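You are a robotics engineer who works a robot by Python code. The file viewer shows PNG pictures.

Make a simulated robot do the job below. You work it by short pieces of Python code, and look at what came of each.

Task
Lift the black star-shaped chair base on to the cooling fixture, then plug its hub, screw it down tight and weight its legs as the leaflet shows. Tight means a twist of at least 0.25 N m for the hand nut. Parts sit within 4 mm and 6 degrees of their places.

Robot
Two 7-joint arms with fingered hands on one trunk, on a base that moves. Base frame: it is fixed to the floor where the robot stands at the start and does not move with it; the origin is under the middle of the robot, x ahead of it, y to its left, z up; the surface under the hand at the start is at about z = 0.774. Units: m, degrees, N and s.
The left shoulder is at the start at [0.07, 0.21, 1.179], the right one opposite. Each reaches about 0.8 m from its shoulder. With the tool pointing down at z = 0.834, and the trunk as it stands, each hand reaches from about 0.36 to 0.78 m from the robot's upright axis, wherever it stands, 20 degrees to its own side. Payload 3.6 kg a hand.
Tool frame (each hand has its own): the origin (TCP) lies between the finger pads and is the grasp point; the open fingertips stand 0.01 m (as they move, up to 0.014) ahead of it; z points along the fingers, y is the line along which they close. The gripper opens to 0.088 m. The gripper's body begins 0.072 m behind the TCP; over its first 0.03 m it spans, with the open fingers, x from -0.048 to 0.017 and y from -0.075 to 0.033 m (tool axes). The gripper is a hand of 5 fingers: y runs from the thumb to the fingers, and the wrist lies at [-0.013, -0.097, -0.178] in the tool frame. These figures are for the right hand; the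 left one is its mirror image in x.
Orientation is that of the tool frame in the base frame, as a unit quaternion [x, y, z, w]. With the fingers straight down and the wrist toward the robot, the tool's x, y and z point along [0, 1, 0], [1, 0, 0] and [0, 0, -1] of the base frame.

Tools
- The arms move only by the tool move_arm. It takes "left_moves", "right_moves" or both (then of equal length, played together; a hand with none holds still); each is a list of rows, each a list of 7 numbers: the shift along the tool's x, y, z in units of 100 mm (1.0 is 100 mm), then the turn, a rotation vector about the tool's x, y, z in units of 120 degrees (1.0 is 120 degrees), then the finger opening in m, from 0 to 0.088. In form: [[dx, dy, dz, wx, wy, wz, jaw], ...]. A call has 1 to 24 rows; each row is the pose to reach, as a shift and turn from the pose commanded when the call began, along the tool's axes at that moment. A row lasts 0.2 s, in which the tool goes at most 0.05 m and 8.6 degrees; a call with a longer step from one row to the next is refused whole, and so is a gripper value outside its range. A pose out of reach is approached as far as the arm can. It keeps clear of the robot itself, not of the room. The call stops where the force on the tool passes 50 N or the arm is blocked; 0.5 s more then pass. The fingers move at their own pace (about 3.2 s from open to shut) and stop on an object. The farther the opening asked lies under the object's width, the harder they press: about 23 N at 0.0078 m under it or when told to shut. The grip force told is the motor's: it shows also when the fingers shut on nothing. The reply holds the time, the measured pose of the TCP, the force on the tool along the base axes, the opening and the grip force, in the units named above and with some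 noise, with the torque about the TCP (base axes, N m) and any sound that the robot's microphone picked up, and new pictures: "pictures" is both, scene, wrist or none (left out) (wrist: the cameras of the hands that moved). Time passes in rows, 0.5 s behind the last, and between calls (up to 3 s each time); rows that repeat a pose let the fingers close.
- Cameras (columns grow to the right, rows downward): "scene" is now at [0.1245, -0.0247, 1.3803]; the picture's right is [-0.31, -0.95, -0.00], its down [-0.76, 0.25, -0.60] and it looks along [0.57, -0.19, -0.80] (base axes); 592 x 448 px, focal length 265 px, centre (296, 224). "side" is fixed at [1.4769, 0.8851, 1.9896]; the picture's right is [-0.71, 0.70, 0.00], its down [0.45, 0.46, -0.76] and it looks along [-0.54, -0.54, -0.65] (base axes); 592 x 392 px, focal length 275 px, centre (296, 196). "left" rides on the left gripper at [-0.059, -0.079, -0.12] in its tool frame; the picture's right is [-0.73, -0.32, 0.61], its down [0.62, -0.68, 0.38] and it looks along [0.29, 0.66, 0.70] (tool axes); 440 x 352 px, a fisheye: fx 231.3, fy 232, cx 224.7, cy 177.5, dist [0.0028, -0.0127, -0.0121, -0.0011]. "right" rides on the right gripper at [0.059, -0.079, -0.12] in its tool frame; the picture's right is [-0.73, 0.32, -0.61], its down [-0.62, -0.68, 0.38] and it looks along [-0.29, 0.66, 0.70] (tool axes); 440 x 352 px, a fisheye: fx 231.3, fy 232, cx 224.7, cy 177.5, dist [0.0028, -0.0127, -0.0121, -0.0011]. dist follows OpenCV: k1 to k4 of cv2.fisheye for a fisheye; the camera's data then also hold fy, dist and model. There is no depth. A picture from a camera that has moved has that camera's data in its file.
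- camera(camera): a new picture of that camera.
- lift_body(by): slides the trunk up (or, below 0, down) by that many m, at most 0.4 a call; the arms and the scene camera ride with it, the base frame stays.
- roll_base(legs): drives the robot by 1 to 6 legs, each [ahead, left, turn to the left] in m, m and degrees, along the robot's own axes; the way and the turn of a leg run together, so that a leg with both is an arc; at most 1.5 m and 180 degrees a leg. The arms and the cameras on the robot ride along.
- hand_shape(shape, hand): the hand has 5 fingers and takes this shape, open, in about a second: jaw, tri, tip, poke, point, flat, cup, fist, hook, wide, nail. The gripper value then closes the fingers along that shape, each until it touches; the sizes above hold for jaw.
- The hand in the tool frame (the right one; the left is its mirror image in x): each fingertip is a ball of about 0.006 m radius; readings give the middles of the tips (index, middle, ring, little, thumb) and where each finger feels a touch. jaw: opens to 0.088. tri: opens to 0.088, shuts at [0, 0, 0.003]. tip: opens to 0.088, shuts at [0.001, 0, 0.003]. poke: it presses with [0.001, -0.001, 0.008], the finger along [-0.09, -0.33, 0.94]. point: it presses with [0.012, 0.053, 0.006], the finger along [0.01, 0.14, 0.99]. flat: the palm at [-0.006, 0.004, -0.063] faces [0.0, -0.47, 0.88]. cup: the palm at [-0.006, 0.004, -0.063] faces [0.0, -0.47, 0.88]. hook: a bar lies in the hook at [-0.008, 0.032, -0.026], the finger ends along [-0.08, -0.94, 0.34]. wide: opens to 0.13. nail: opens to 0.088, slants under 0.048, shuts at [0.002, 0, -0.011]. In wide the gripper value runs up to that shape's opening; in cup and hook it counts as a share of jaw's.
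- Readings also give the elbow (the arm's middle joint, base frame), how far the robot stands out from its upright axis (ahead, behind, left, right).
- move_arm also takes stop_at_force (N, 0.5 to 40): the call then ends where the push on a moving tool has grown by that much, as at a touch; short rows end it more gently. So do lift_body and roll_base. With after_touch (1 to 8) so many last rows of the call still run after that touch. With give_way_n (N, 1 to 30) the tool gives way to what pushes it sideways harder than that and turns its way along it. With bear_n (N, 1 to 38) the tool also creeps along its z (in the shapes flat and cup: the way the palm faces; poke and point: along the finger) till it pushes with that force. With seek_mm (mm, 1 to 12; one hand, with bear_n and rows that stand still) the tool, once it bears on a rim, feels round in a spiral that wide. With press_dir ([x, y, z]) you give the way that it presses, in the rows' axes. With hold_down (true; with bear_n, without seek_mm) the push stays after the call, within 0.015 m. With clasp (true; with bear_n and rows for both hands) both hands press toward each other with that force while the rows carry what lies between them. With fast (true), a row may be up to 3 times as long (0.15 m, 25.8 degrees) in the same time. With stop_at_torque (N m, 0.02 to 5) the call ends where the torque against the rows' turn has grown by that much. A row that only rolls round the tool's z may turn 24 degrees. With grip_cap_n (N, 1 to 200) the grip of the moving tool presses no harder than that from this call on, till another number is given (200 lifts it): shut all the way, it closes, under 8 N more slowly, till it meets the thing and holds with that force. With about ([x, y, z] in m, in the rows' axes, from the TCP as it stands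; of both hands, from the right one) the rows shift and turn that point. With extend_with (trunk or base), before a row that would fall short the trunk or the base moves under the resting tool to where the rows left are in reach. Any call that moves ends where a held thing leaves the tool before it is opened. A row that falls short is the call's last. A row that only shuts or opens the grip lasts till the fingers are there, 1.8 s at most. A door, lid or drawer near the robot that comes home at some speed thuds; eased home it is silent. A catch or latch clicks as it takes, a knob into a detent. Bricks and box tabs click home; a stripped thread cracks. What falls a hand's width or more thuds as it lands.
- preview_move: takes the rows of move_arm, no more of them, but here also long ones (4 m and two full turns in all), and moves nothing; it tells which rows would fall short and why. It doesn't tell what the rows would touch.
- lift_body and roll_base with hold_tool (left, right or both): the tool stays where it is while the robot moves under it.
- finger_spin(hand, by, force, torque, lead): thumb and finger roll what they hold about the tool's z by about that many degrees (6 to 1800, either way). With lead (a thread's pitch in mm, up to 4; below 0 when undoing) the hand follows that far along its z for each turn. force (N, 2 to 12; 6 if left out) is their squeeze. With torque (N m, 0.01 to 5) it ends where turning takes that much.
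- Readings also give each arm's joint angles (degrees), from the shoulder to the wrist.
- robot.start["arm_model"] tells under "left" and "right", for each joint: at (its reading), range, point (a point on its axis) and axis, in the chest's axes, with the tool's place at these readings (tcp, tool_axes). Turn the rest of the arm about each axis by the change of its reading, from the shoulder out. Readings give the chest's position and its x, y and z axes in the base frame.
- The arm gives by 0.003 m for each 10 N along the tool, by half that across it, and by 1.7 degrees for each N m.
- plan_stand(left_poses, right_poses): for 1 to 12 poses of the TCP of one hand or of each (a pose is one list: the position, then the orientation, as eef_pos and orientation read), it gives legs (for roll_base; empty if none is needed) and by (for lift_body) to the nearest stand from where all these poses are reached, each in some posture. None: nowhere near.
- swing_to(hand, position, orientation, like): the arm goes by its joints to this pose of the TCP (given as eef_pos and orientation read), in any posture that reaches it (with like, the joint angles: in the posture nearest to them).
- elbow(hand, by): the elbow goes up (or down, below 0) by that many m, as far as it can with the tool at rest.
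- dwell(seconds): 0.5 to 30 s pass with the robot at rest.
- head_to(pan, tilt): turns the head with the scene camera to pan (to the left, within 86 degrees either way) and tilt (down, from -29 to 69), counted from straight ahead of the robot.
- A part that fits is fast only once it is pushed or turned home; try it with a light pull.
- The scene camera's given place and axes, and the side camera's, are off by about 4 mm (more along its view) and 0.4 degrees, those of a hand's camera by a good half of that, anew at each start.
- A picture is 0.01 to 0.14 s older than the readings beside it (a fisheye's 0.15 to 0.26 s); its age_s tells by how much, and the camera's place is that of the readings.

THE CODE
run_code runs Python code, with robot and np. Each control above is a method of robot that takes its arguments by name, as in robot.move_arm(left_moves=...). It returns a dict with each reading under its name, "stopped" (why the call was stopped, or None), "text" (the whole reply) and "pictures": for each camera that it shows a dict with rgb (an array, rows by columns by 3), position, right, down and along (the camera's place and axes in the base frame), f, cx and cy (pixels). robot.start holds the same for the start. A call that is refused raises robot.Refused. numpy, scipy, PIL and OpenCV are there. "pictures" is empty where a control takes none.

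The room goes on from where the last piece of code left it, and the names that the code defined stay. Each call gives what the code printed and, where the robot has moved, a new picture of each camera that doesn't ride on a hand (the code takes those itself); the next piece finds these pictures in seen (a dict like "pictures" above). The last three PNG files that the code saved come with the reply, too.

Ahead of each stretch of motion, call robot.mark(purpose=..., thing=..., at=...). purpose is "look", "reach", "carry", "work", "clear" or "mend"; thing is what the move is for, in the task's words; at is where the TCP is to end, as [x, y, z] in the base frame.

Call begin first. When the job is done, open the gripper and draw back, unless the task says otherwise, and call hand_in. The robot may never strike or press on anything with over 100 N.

Request:
begin()

```text
The code runs in /workdir/runs/start0.
clock: 0.0
left_eef_pos: [0.5382, 0.0575, 1.1805]
left_orientation: [0.705, 0.709, -0.001, -0.001]
left_contact_force: [-0.6, 1.1, 0.0]
left_wrist_torque: [0.02, 0.02, -0.04]
left_opening: 0.0879
left_grip_force: 0.0
left_shape: jaw
left_fingertips: [[-0.0054, 0.0486, 0.0023], [0.0092, 0.0494, 0.003], [0.0227, 0.05, -0.001], [0.0362, 0.0485, -0.0163], [0.0004, -0.0501, 0.0015]]
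left_joint angles: [121.8, 28.8, -97.5, 98.8, 83.8, -80.9, 70.9]
left_elbow: [0.3118, 0.3341, 1.3261]
right_eef_pos: [0.4467, -0.3515, 1.1791]
right_orientation: [0.707, 0.707, 0.0, 0.0]
right_contact_force: [-0.1, 0.1, 0.3]
right_wrist_torque: [-0.01, -0.02, 0.0]
right_opening: 0.0878
right_grip_force: 0.0
right_shape: jaw
right_fingertips: [[0.0053, 0.0489, 0.0015], [-0.0091, 0.0491, 0.0026], [-0.023, 0.0496, 0.0003], [-0.0366, 0.0473, -0.0163], [-0.0002, -0.0498, 0.0011]]
right_joint angles: [2.9, 111.2, 19.1, 116.6, 98.9, -67.5, 34.5]
right_elbow: [0.0921, -0.4915, 1.3021]
trunk travel left (down, up): [-0.715, 0.225]
robot x, y, heading: [0.0012, -0.0008, 0.1]
stands out: [0.603, 0.267, 0.396, 0.57]
chest position: [0.0025, -0.0011, 1.178]
chest axes: [[1.0, 0.0, -0.0023], [0.0, 1.0, 0.001], [0.0023, -0.001, 1.0]]
head pan, tilt: [-18.1, 52.9]
at 0 s; pictures: scene, side
```

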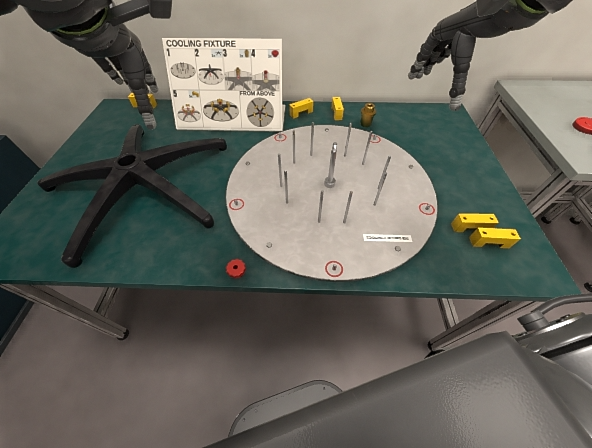

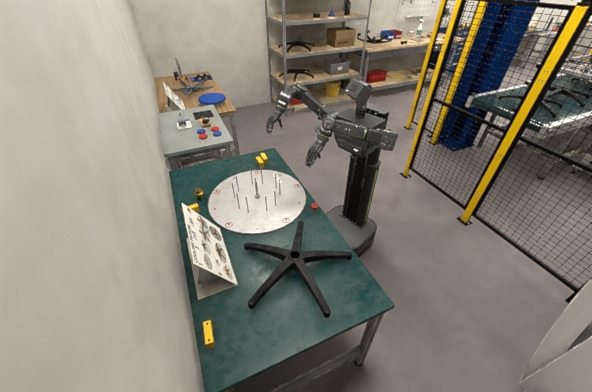

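```python
from PIL import Image
import cv2, os
print(robot.start.keys())
print(robot.start['arm_model'])
def save(img,name,box=None,s=1):
    im=Image.fromarray(img)
    if box: im=im.crop(box)
    im=im.resize((int(im.width*s),int(im.height*s)),Image.LANCZOS)
    im.save(name)
P=robot.start['pictures']
for k,v in P.items(): print(k,{a:b for a,b in v.items() if a!='rgb'})
save(P['scene']['rgb'],'leaf.png',(155,30,295,140),8)
save(P['scene']['rgb'],'scene.png',None,2.5)
save(P['side']['rgb'],'side.png',(140,120,420,392),4)
```

```text
dict_keys(['stopped', 'text', 'clock', 'left_eef_pos', 'left_orientation', 'left_contact_force', 'left_wrist_torque', 'left_opening', 'left_grip_force', 'left_shape', 'left_fingertips', 'left_joint angles', 'left_elbow', 'right_eef_pos', 'right_orientation', 'right_contact_force', 'right_wrist_torque', 'right_opening', 'right_grip_force', 'right_shape', 'right_fingertips', 'right_joint angles', 'right_elbow', 'trunk travel left (down, up)', 'robot x, y, heading', 'stands out', 'chest position', 'chest axes', 'head pan, tilt', 'pictures', 'arm_model'])
{'left': {'at': [121.81, 28.8, -97.49, 98.85, 83.84, -80.9, 70.89], 'range': [[-66.0, 170.0], [-23.0, 147.0], [-147.0, 147.0], [2.0, 144.0], [-164.0, 164.0], [-81.0, 81.0], [-172.0, 172.0]], 'point': [[0.0672, 0.1436, 0.0002], [0.0672, 0.2115, 0.0001], [0.1357, 0.2559, 0.0427], [0.3092, 0.3341, 0.1463], [0.3657, 0.2572, 0.1668], [0.4359, 0.0726, 0.1807], [0.4691, 0.0726, 0.1369]], 'axis': [[0.0, -1.0, 0.001], [-0.5291, 0.0009, 0.8485], [-0.7436, -0.4823, -0.4632], [0.4713, 0.1134, -0.8747], [-0.3544, 0.9325, -0.07], [-0.7524, -0.3288, -0.5707], [-0.6043, -0.0002, 0.7968]], 'slides': [False, False, False, False, False, False, False], 'tcp': [0.5333, 0.06, 0.0032], 'tool_axes': [[-0.0014, 1.0, -0.0008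], [1.0, 0.0014, 0.0031], [0.0031, -0.0008, -1.0]]}, 'right': {'at': [2.85, 111.2, 19.1, 116.57, 98.87, -67.46, 34.49], 'range': [[-66.0, 170.0], [-23.0, 147.0], [-147.0, 147.0], [2.0, 144.0], [-164.0, 164.0], [-81.0, 81.0], [-172.0, 172.0]], 'point': [[0.0672, -0.1412, 0.0004], [0.0672, -0.2091, 0.0005], [0.0655, -0.2949, 0.0338], [0.0885, -0.4915, 0.1219], [0.1782, -0.4655, 0.1503], [0.3442, -0.3619, 0.1809], [0.3774, -0.362, 0.1371]], 'axis': [[0.0, -1.0, 0.001], [-0.9986, -0.0001, -0.0521], [-0.0188, -0.9319, 0.3622], [-0.3727, 0.3427, 0.8624], [0.8383, 0.5229, 0.1544], [0.4507, -0.8239, 0.3434], [0.6048, -0.0011, -0.7964]], 'slides': [False, False, False, False, False, False, False], 'tcp': [0.4417, -0.3496, 0.0034], 'tool_axes': [[0.0003, 1.0, -0.0012], [1.0, -0.0003, 0.0037], [0.0037, -0.0012, -1.0]]}}
scene {'position': array([ 0.1245, -0.0247,  1.3803]), 'right': array([-3.112e-01, -9.503e-01, -2.000e-04]), 'down': array([-0.7595,  0.2489, -0.6011]), 'along': array([ 0.5713, -0.1869, -0.7992]), 'f': 264.9, 'cx': 296.0, 'cy': 224.0, 'age_s': 0.023}
right {'position': array([ 0.3688, -0.2944,  1.2993]), 'right': array([ 0.323 , -0.7268,  0.6062]), 'down': array([-0.6815, -0.623 , -0.3839]), 'along': array([ 0.6567, -0.2891, -0.6965]), 'f': 231.3, 'cx': 224.7, 'cy': 177.5, 'fy': 232.0, 'dist': array([ 0.0028, -0.0127, -0.0121, -0.0011]), 'model': 'fisheye', 'age_s': 0.236}
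left {'position': array([ 0.4602, -0.003 ,  1.2995]), 'right': array([-0.3239, -0.7256, -0.6072]), 'down': array([-0.6836,  0.6231, -0.3799]), 'along': array([ 0.654 ,  0.2922, -0.6978]), 'f': 231.3, 'cx': 224.7, 'cy': 177.5, 'fy': 232.0, 'dist': array([ 0.0028, -0.0127, -0.0121, -0.0011]), 'model': 'fisheye', 'age_s': 0.19}
side {'position': array([1.4769, 0.8851, 1.9896]), 'right': array([-0.712 ,  0.7021,  0.    ]), 'down': array([ 0.453 ,  0.4594, -0.7641]), 'along': array([-0.5365, -0.5441, -0.6451]), 'f': 274.8, 'cx': 296.0, 'cy': 196.0, 'age_s': 0.074}
at 0 s; pictures: leaf.png, scene.png, side.png
```

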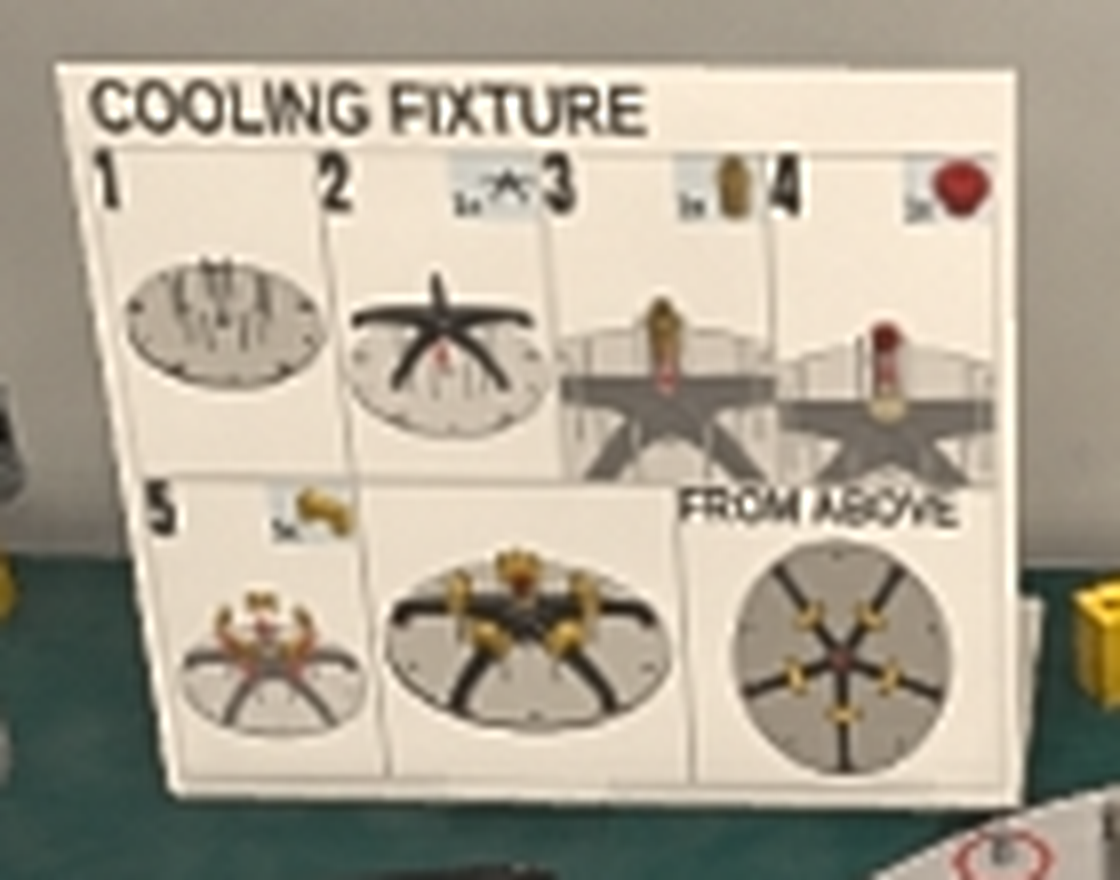

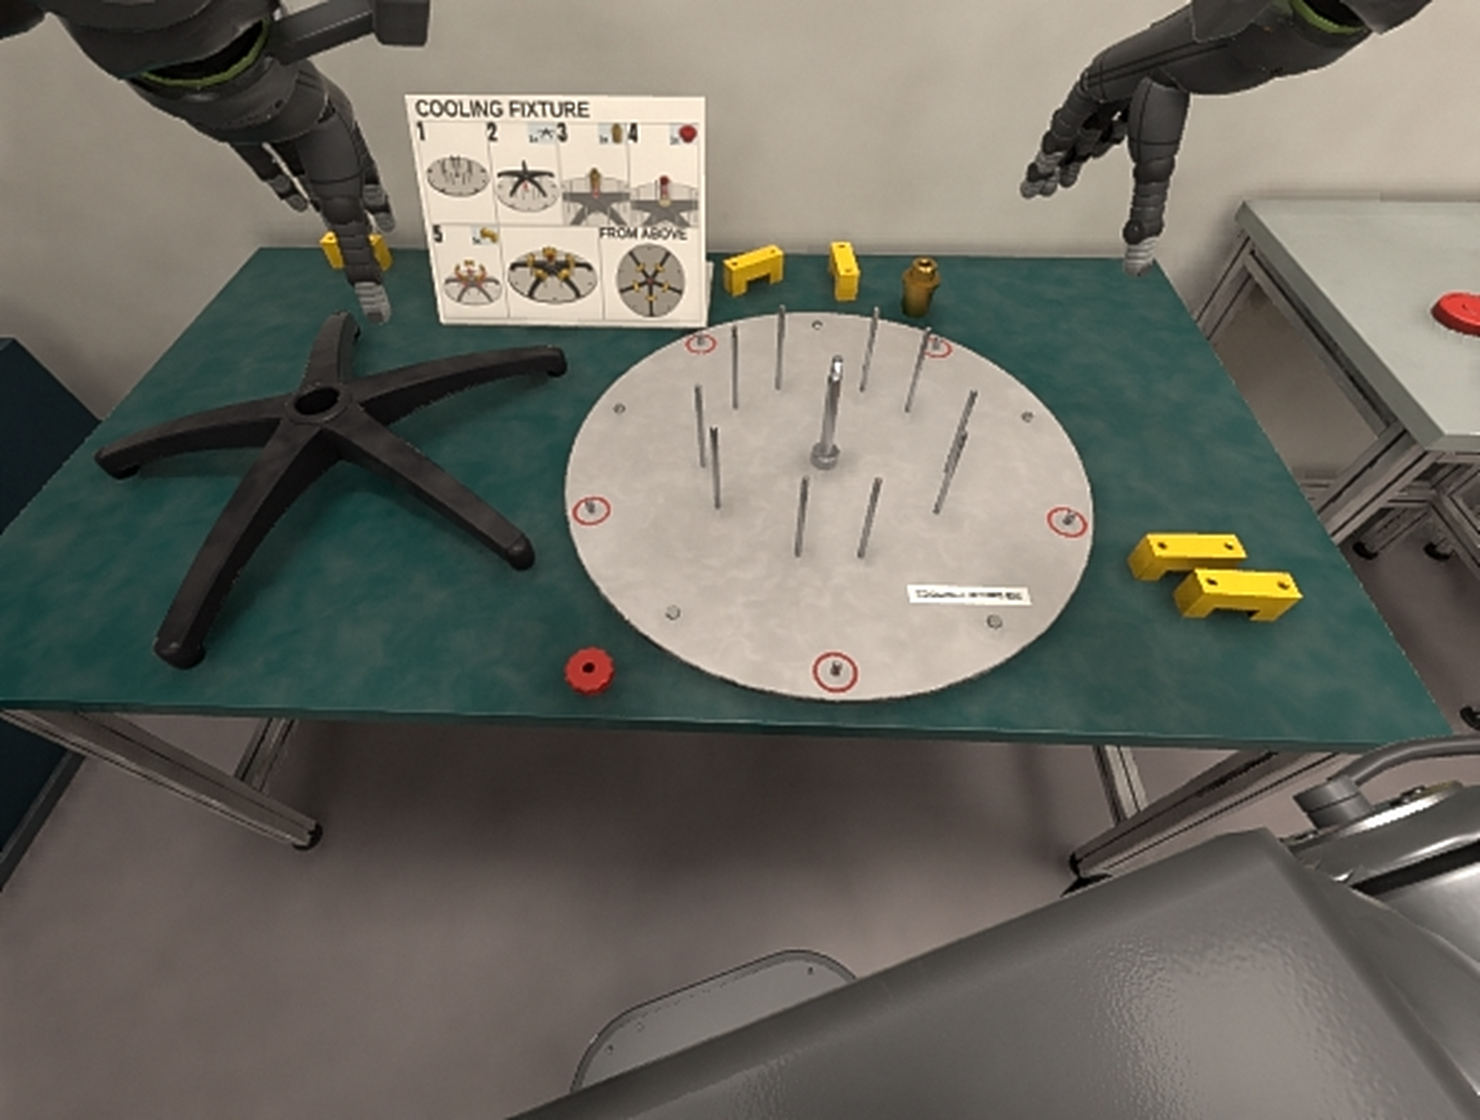

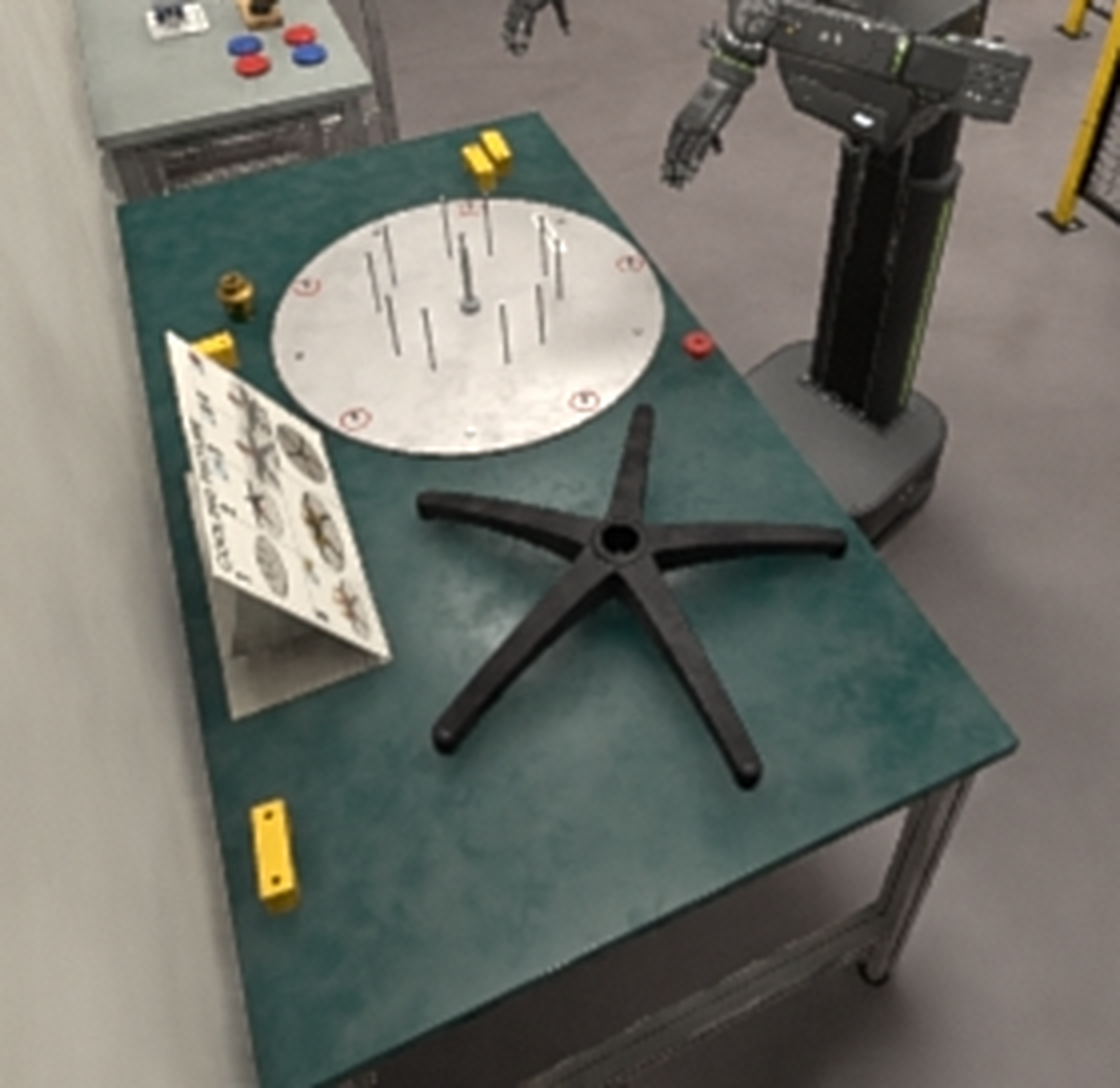

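```python
def cam(name,n=1):
    rs=[robot.camera(camera=name)['pictures'][name] for _ in range(n)]
    c=dict(rs[-1]); 
    if n>1:
        c['rgb']=np.clip(np.mean([r['rgb'].astype(float) for r in rs],0)+.5,0,255).astype(np.uint8)
        for k in ['position','right','down','along']:
            c[k]=np.mean([r[k] for r in rs],0)
    return c
S0=cam('scene',8); D0=cam('side',8); L0=cam('left',8); R0=cam('right',8)
save(L0['rgb'],'l.png',None,3); save(R0['rgb'],'r.png',None,3)
save(S0['rgb'],'leaf.png',(155,30,295,140),8)
print(robot.camera(camera='scene')['text'])
```

```text
taken
at 0 s; pictures: l.png, r.png, leaf.png
```

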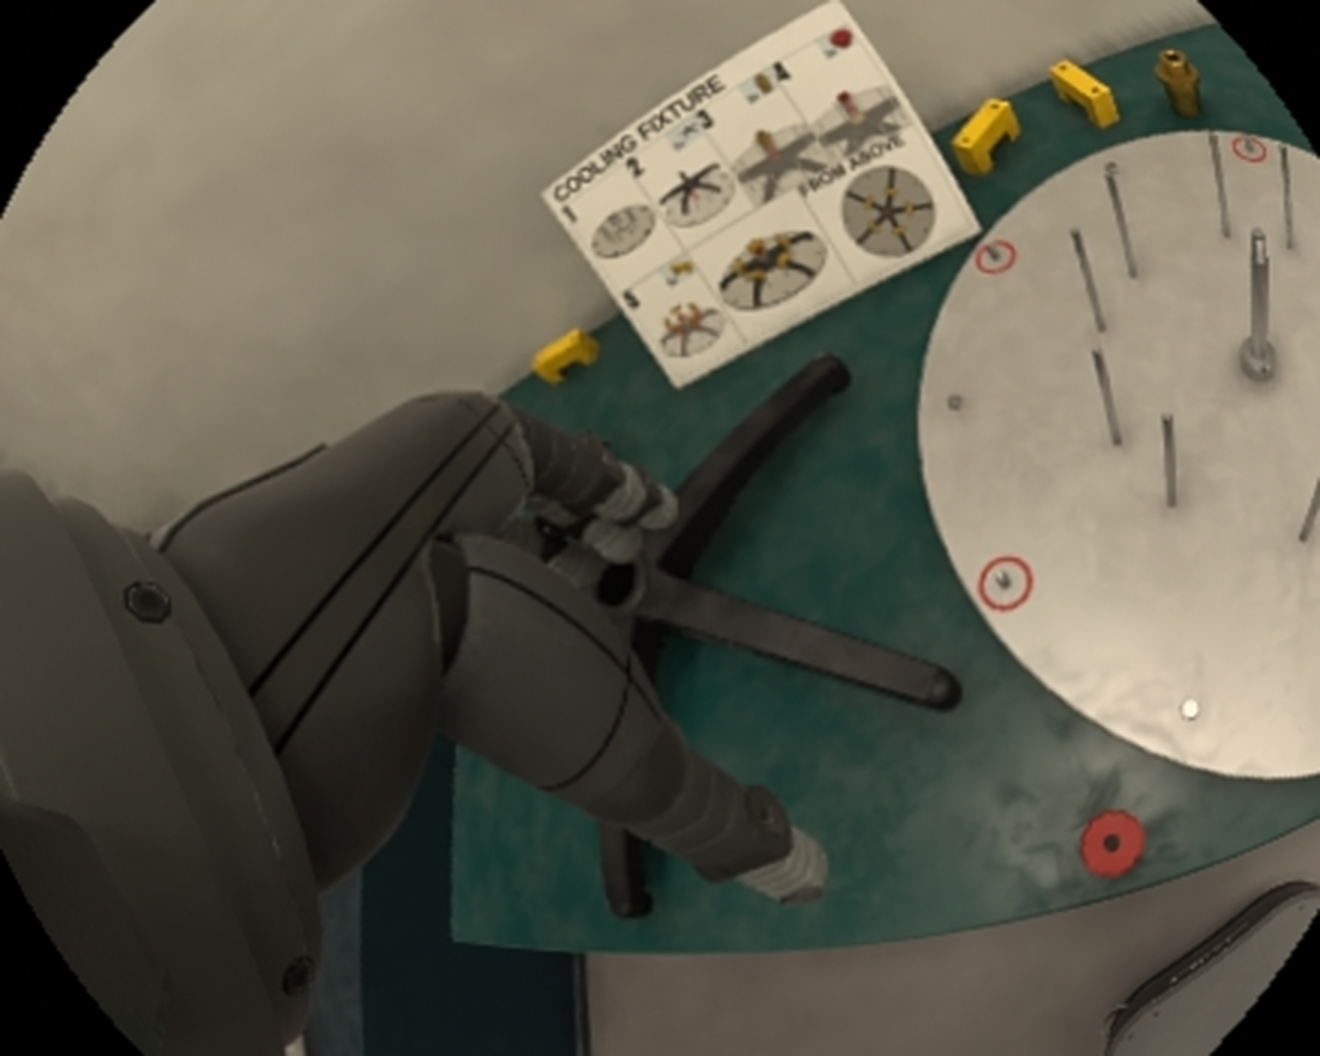

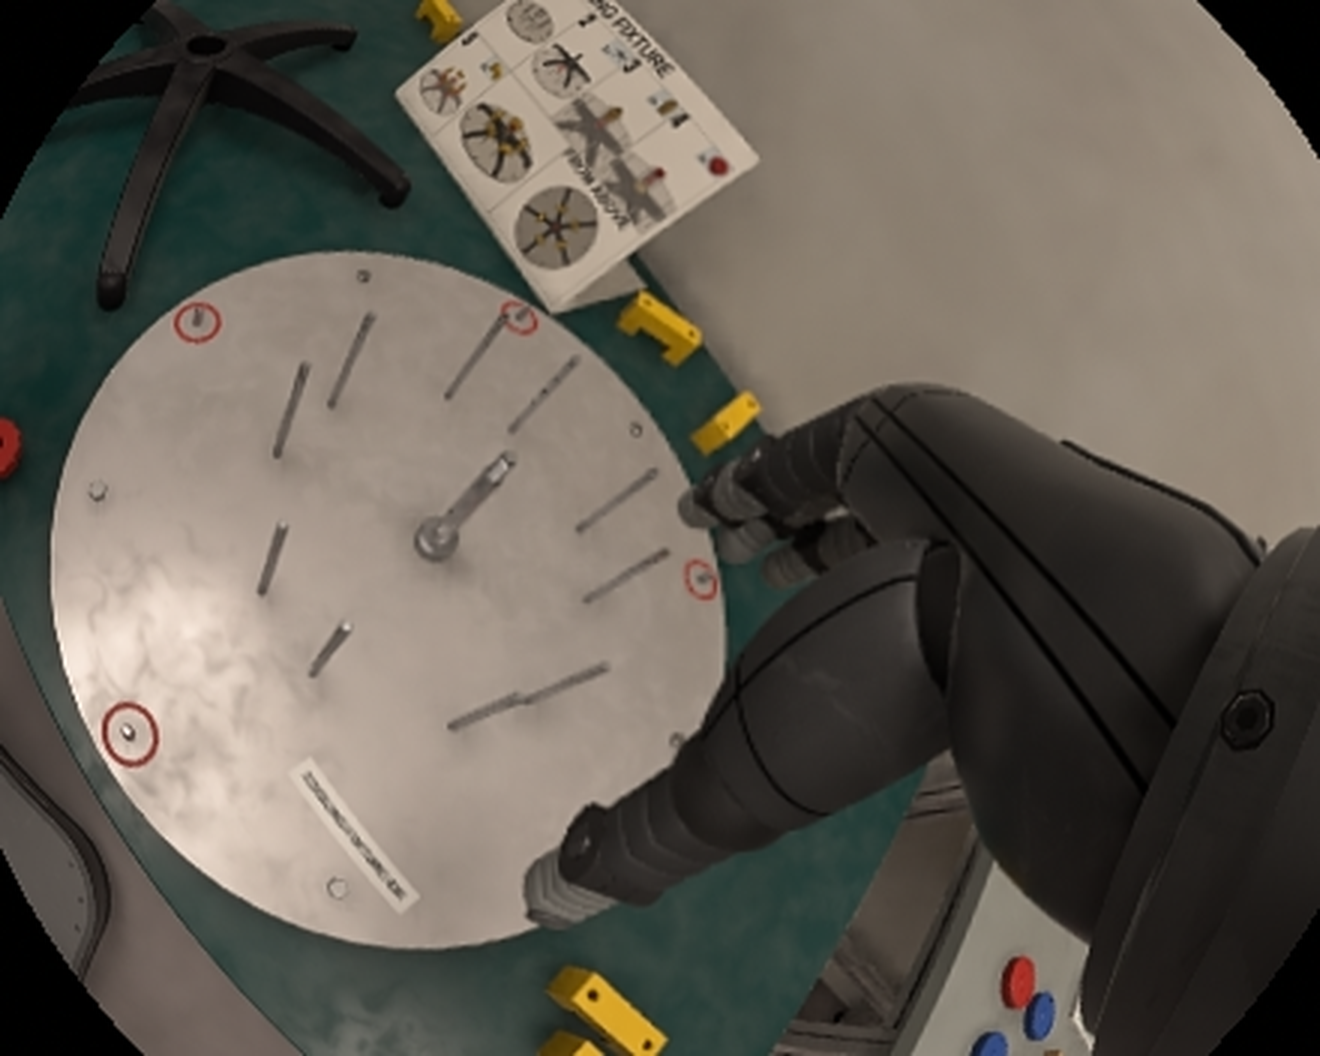

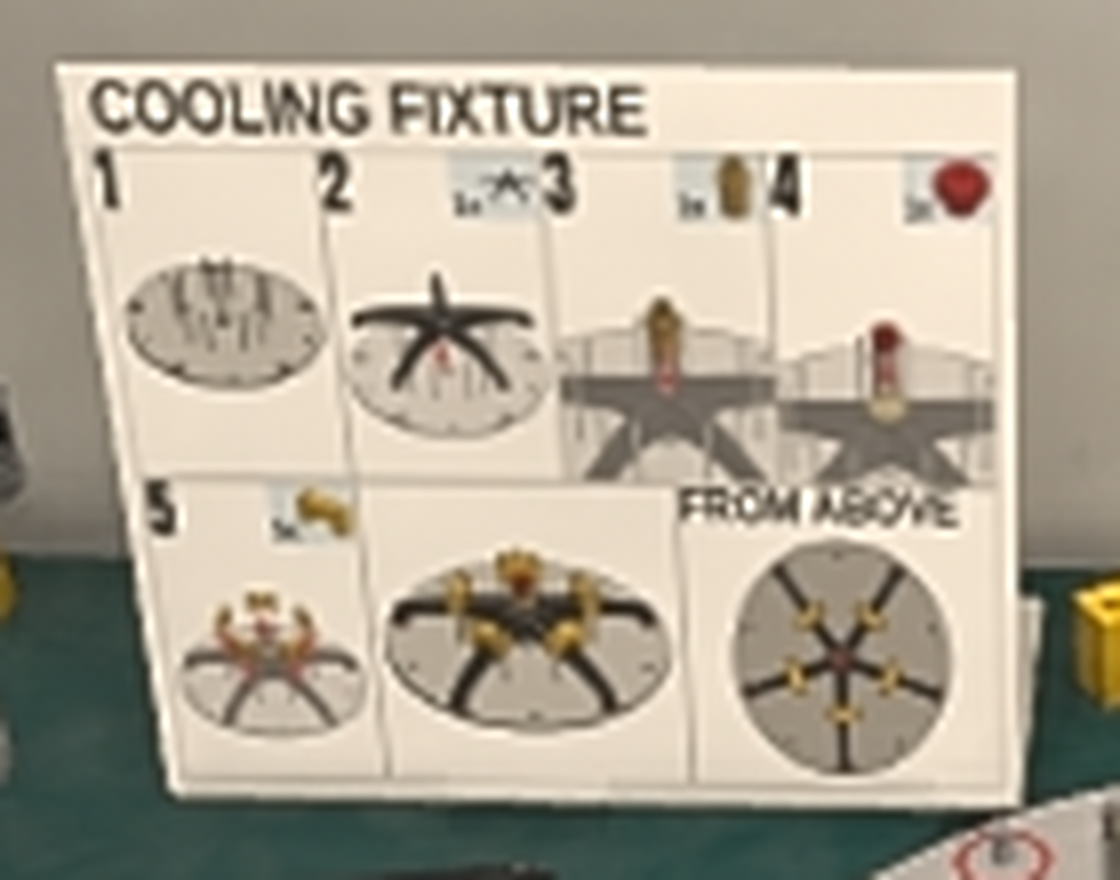

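```python
from scipy.spatial.transform import Rotation as Rot
from scipy.optimize import least_squares
from PIL import ImageDraw
np.set_printoptions(precision=4,suppress=True,linewidth=150)
def camR(c):
    M=np.array([c['right'],c['down'],c['along']],float).T
    U,_,Vt=np.linalg.svd(M); return U@Vt
def proj(c,p):
    p=np.asarray(p,float); q=(p-np.asarray(c['position']))@camR(c)
    if c.get('model')=='fisheye':
        r=np.hypot(q[...,0],q[...,1]); th=np.arctan2(r,q[...,2]); k=c['dist']
        td=th*(1+k[0]*th**2+k[1]*th**4+k[2]*th**6+k[3]*th**8); s=td/np.maximum(r,1e-12)
        return np.stack([c['cx']+c['f']*q[...,0]*s,c['cy']+c['fy']*q[...,1]*s],-1)
    return np.stack([c['cx']+c['f']*q[...,0]/q[...,2],c['cy']+c['f']*q[...,1]/q[...,2]],-1)
def ray(c,uv):
    u,v=uv
    if c.get('model')=='fisheye':
        x=(u-c['cx'])/c['f']; y=(v-c['cy'])/c['fy']; td=np.hypot(x,y); k=c['dist']; th=td
        for _ in range(30): th=td/(1+k[0]*th**2+k[1]*th**4+k[2]*th**6+k[3]*th**8)
        d=np.array([x/td*np.sin(th),y/td*np.sin(th),np.cos(th)])
    else:
        d=np.array([(u-c['cx'])/c['f'],(v-c['cy'])/c['f'],1.])
    d=camR(c)@d; return np.asarray(c['position'],float),d/np.linalg.norm(d)
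def onz(c,uv,z):
    o,d=ray(c,uv); return o+d*(z-o[2])/d[2]
def tri(obs):
    A=np.zeros((3,3)); b=np.zeros(3)
    for c,uv in obs:
        o,d=ray(c,uv); M=np.eye(3)-np.outer(d,d); A+=M; b+=M@o
    p=np.linalg.solve(A,b)
    r=least_squares(lambda p:np.concatenate([proj(c,p)-np.array(uv) for c,uv in obs]),p)
    return r.x,r.fun.round(1)
def zoom(c,box,s,name=None,pts=None,lines=None,grid=10,gamma=1.0):
    img=c['rgb']
    if gamma!=1: img=(255*(img/255.)**gamma).astype(np.uint8)
    x0,y0,x1,y1=[int(b) for b in box]
    im=Image.fromarray(img).crop((x0,y0,x1,y1)).resize((int((x1-x0)*s),int((y1-y0)*s)),Image.BICUBIC)
    d=ImageDraw.Draw(im)
    # pixel index i has its centre at coordinate i
    T=lambda u,v:((u-x0+.5)*s,(v-y0+.5)*s)
    if grid:
        for u in range((x0//grid+1)*grid,x1,grid):
            X,_=T(u,0); d.line([(X,0),(X,8)],fill=(0,255,255)); d.text((X-8,9),str(u),fill=(0,255,255))
            for v in range((y0//grid+1)*grid,y1,grid):
                _,Y=T(0,v); d.point([(X,Y),(X+1,Y),(X,Y+1),(X-1,Y),(X,Y-1)],fill=(0,255,255))
        for v in range((y0//grid+1)*grid,y1,grid):
            _,Y=T(0,v); d.line([(0,Y),(8,Y)],fill=(0,255,255)); d.text((10,Y-5),str(v),fill=(0,255,255))
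    if pts is not None:
        for p in pts:
            X,Y=T(*proj(c,p)); d.line([(X-4,Y),(X+4,Y)],fill=(255,0,255)); d.line([(X,Y-4),(X,Y+4)],fill=(255,0,255))
    if lines is not None:
        for L in lines:
            d.line([T(*q) for q in proj(c,np.array(L))],fill=(255,0,255),width=1)
    if name: im.save(name)
    return im
def ortho(c,z,xr,yr,res=0.001,gamma=1.0):
    # x up, y left
    xs=np.arange(xr[1],xr[0],-res); ys=np.arange(yr[1],yr[0],-res)
    X,Y=np.meshgrid(xs,ys,indexing='ij'); uv=proj(c,np.stack([X,Y,np.full_like(X,z)],-1)).astype(np.float32)
    img=c['rgb']
    if gamma!=1: img=(255*(img/255.)**gamma).astype(np.uint8)
    return cv2.remap(img,uv[...,0],uv[...,1],cv2.INTER_CUBIC)
zoom(S0,(220,90,445,285),6,'a.png')
zoom(R0,(10,75,255,325),5,'b.png')
zoom(L0,(295,5,440,300),4.5,'c.png')
```

```text
at 0 s; pictures: a.png, b.png, c.png
```

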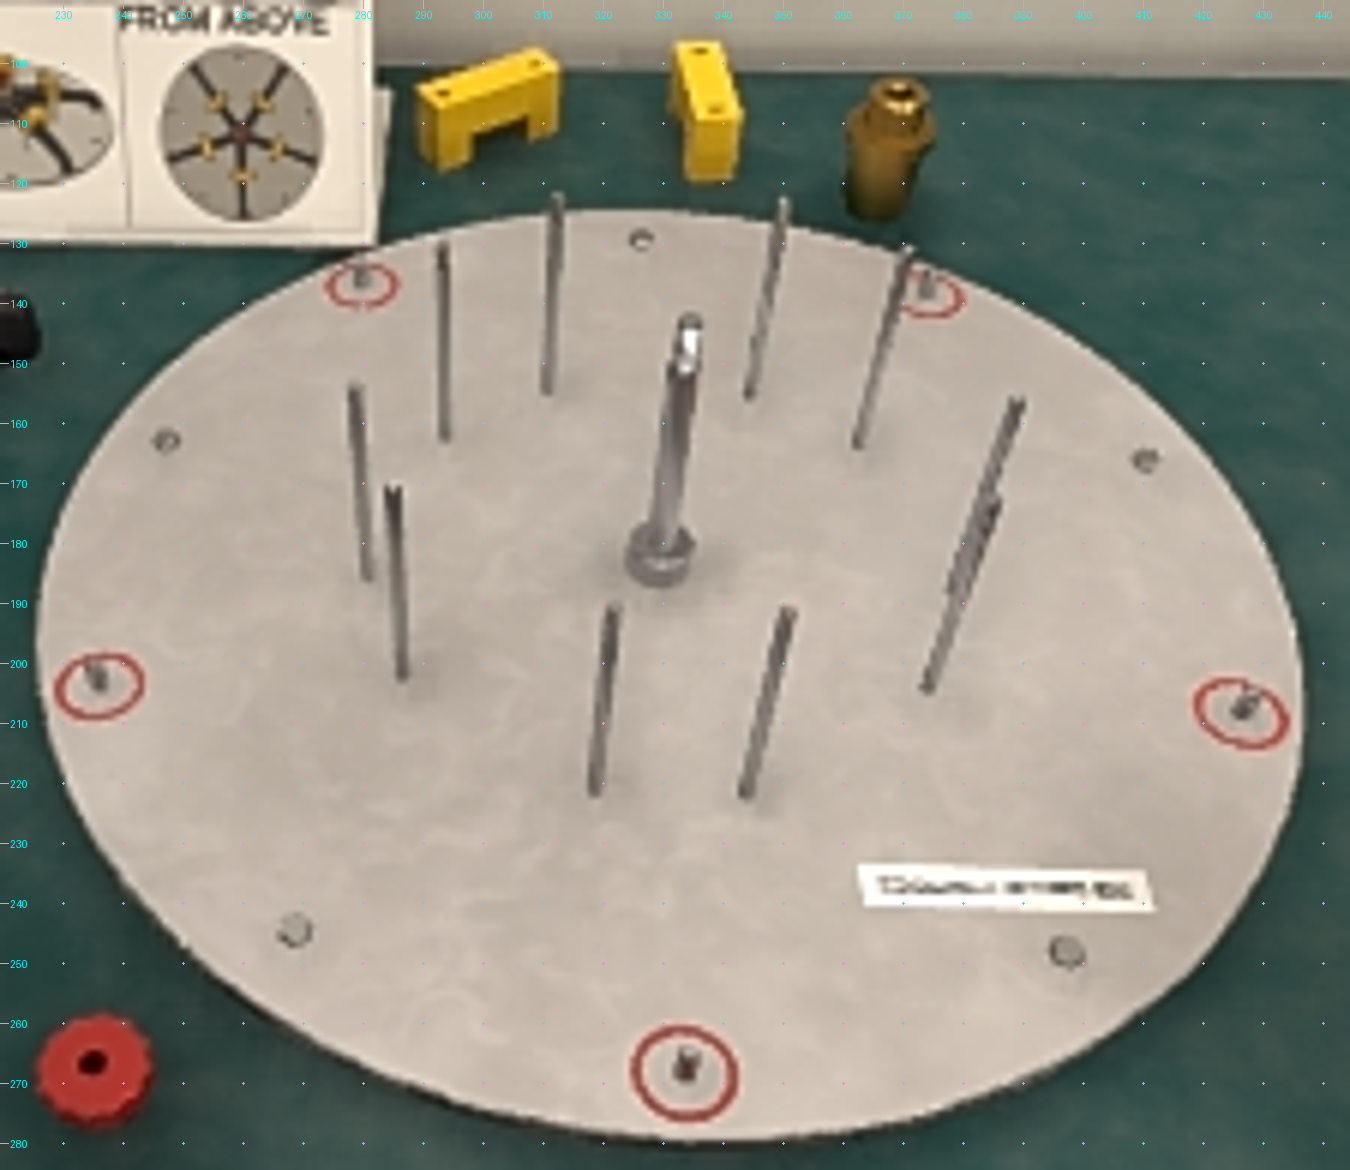

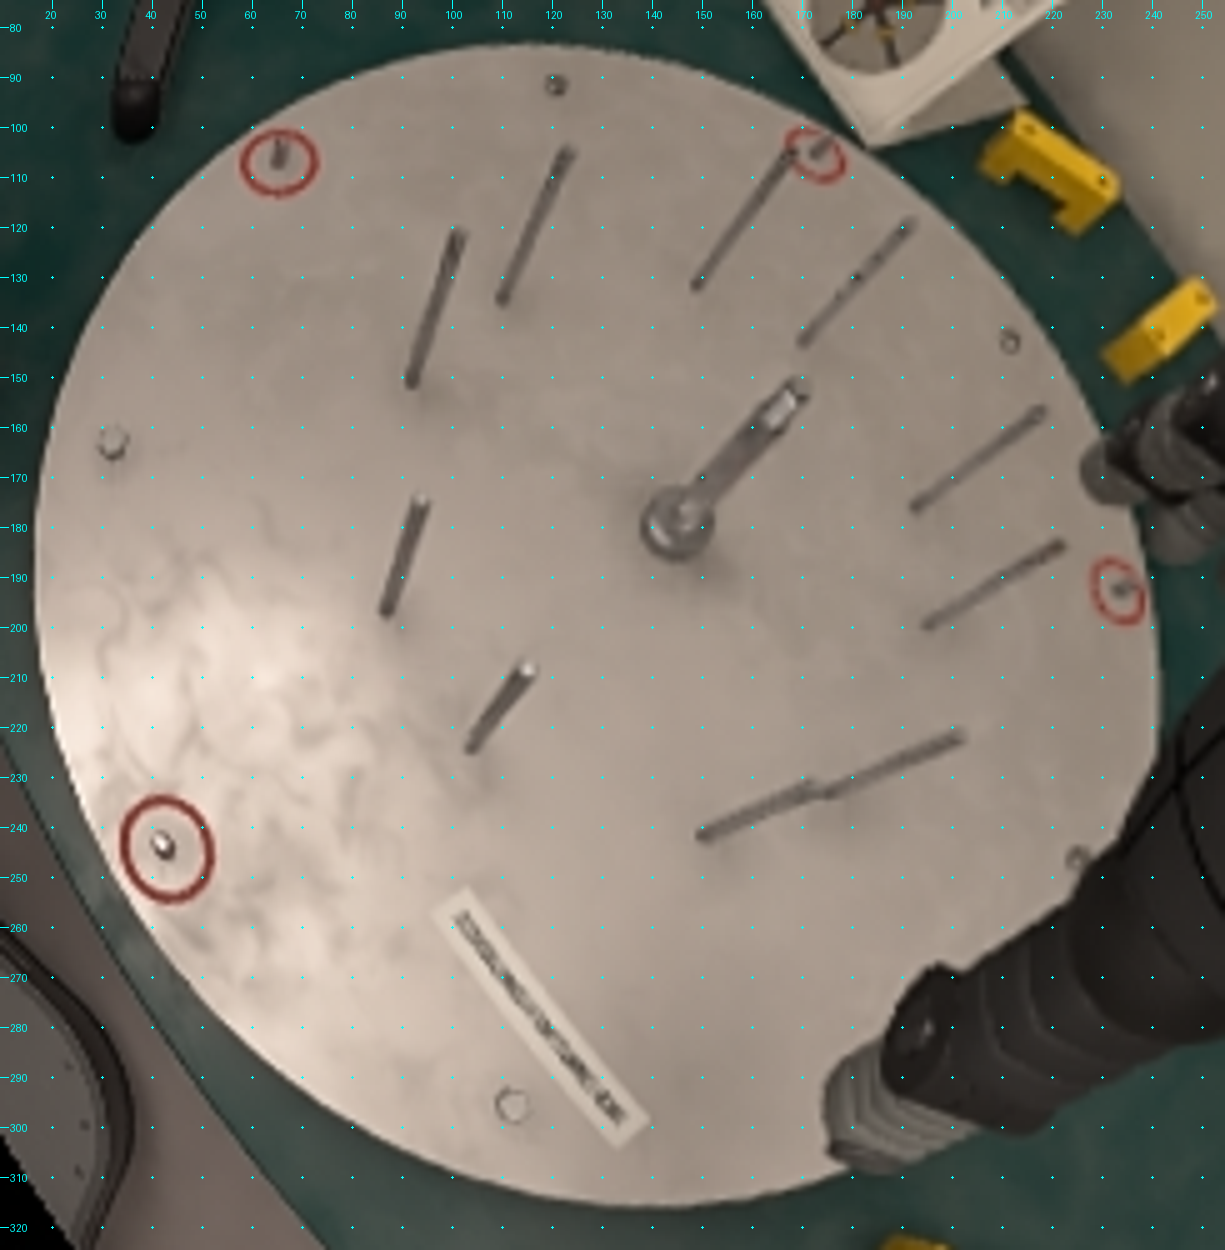

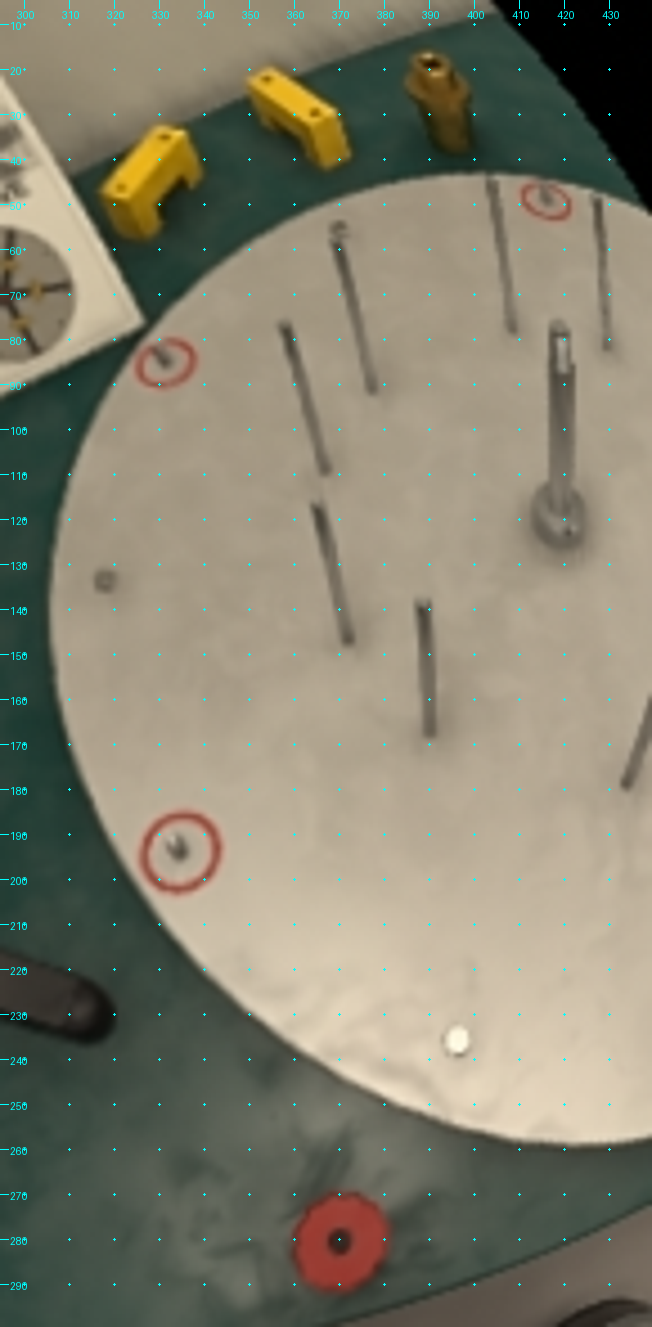

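```python
zoom(D0,(185,145,325,240),9,'a.png')
zoom(S0,(30,85,235,275),6.5,'b.png',gamma=0.5)
zoom(D0,(195,210,360,355),8,'c.png',gamma=0.55)
```

```text
at 0 s; pictures: a.png, b.png, c.png
```

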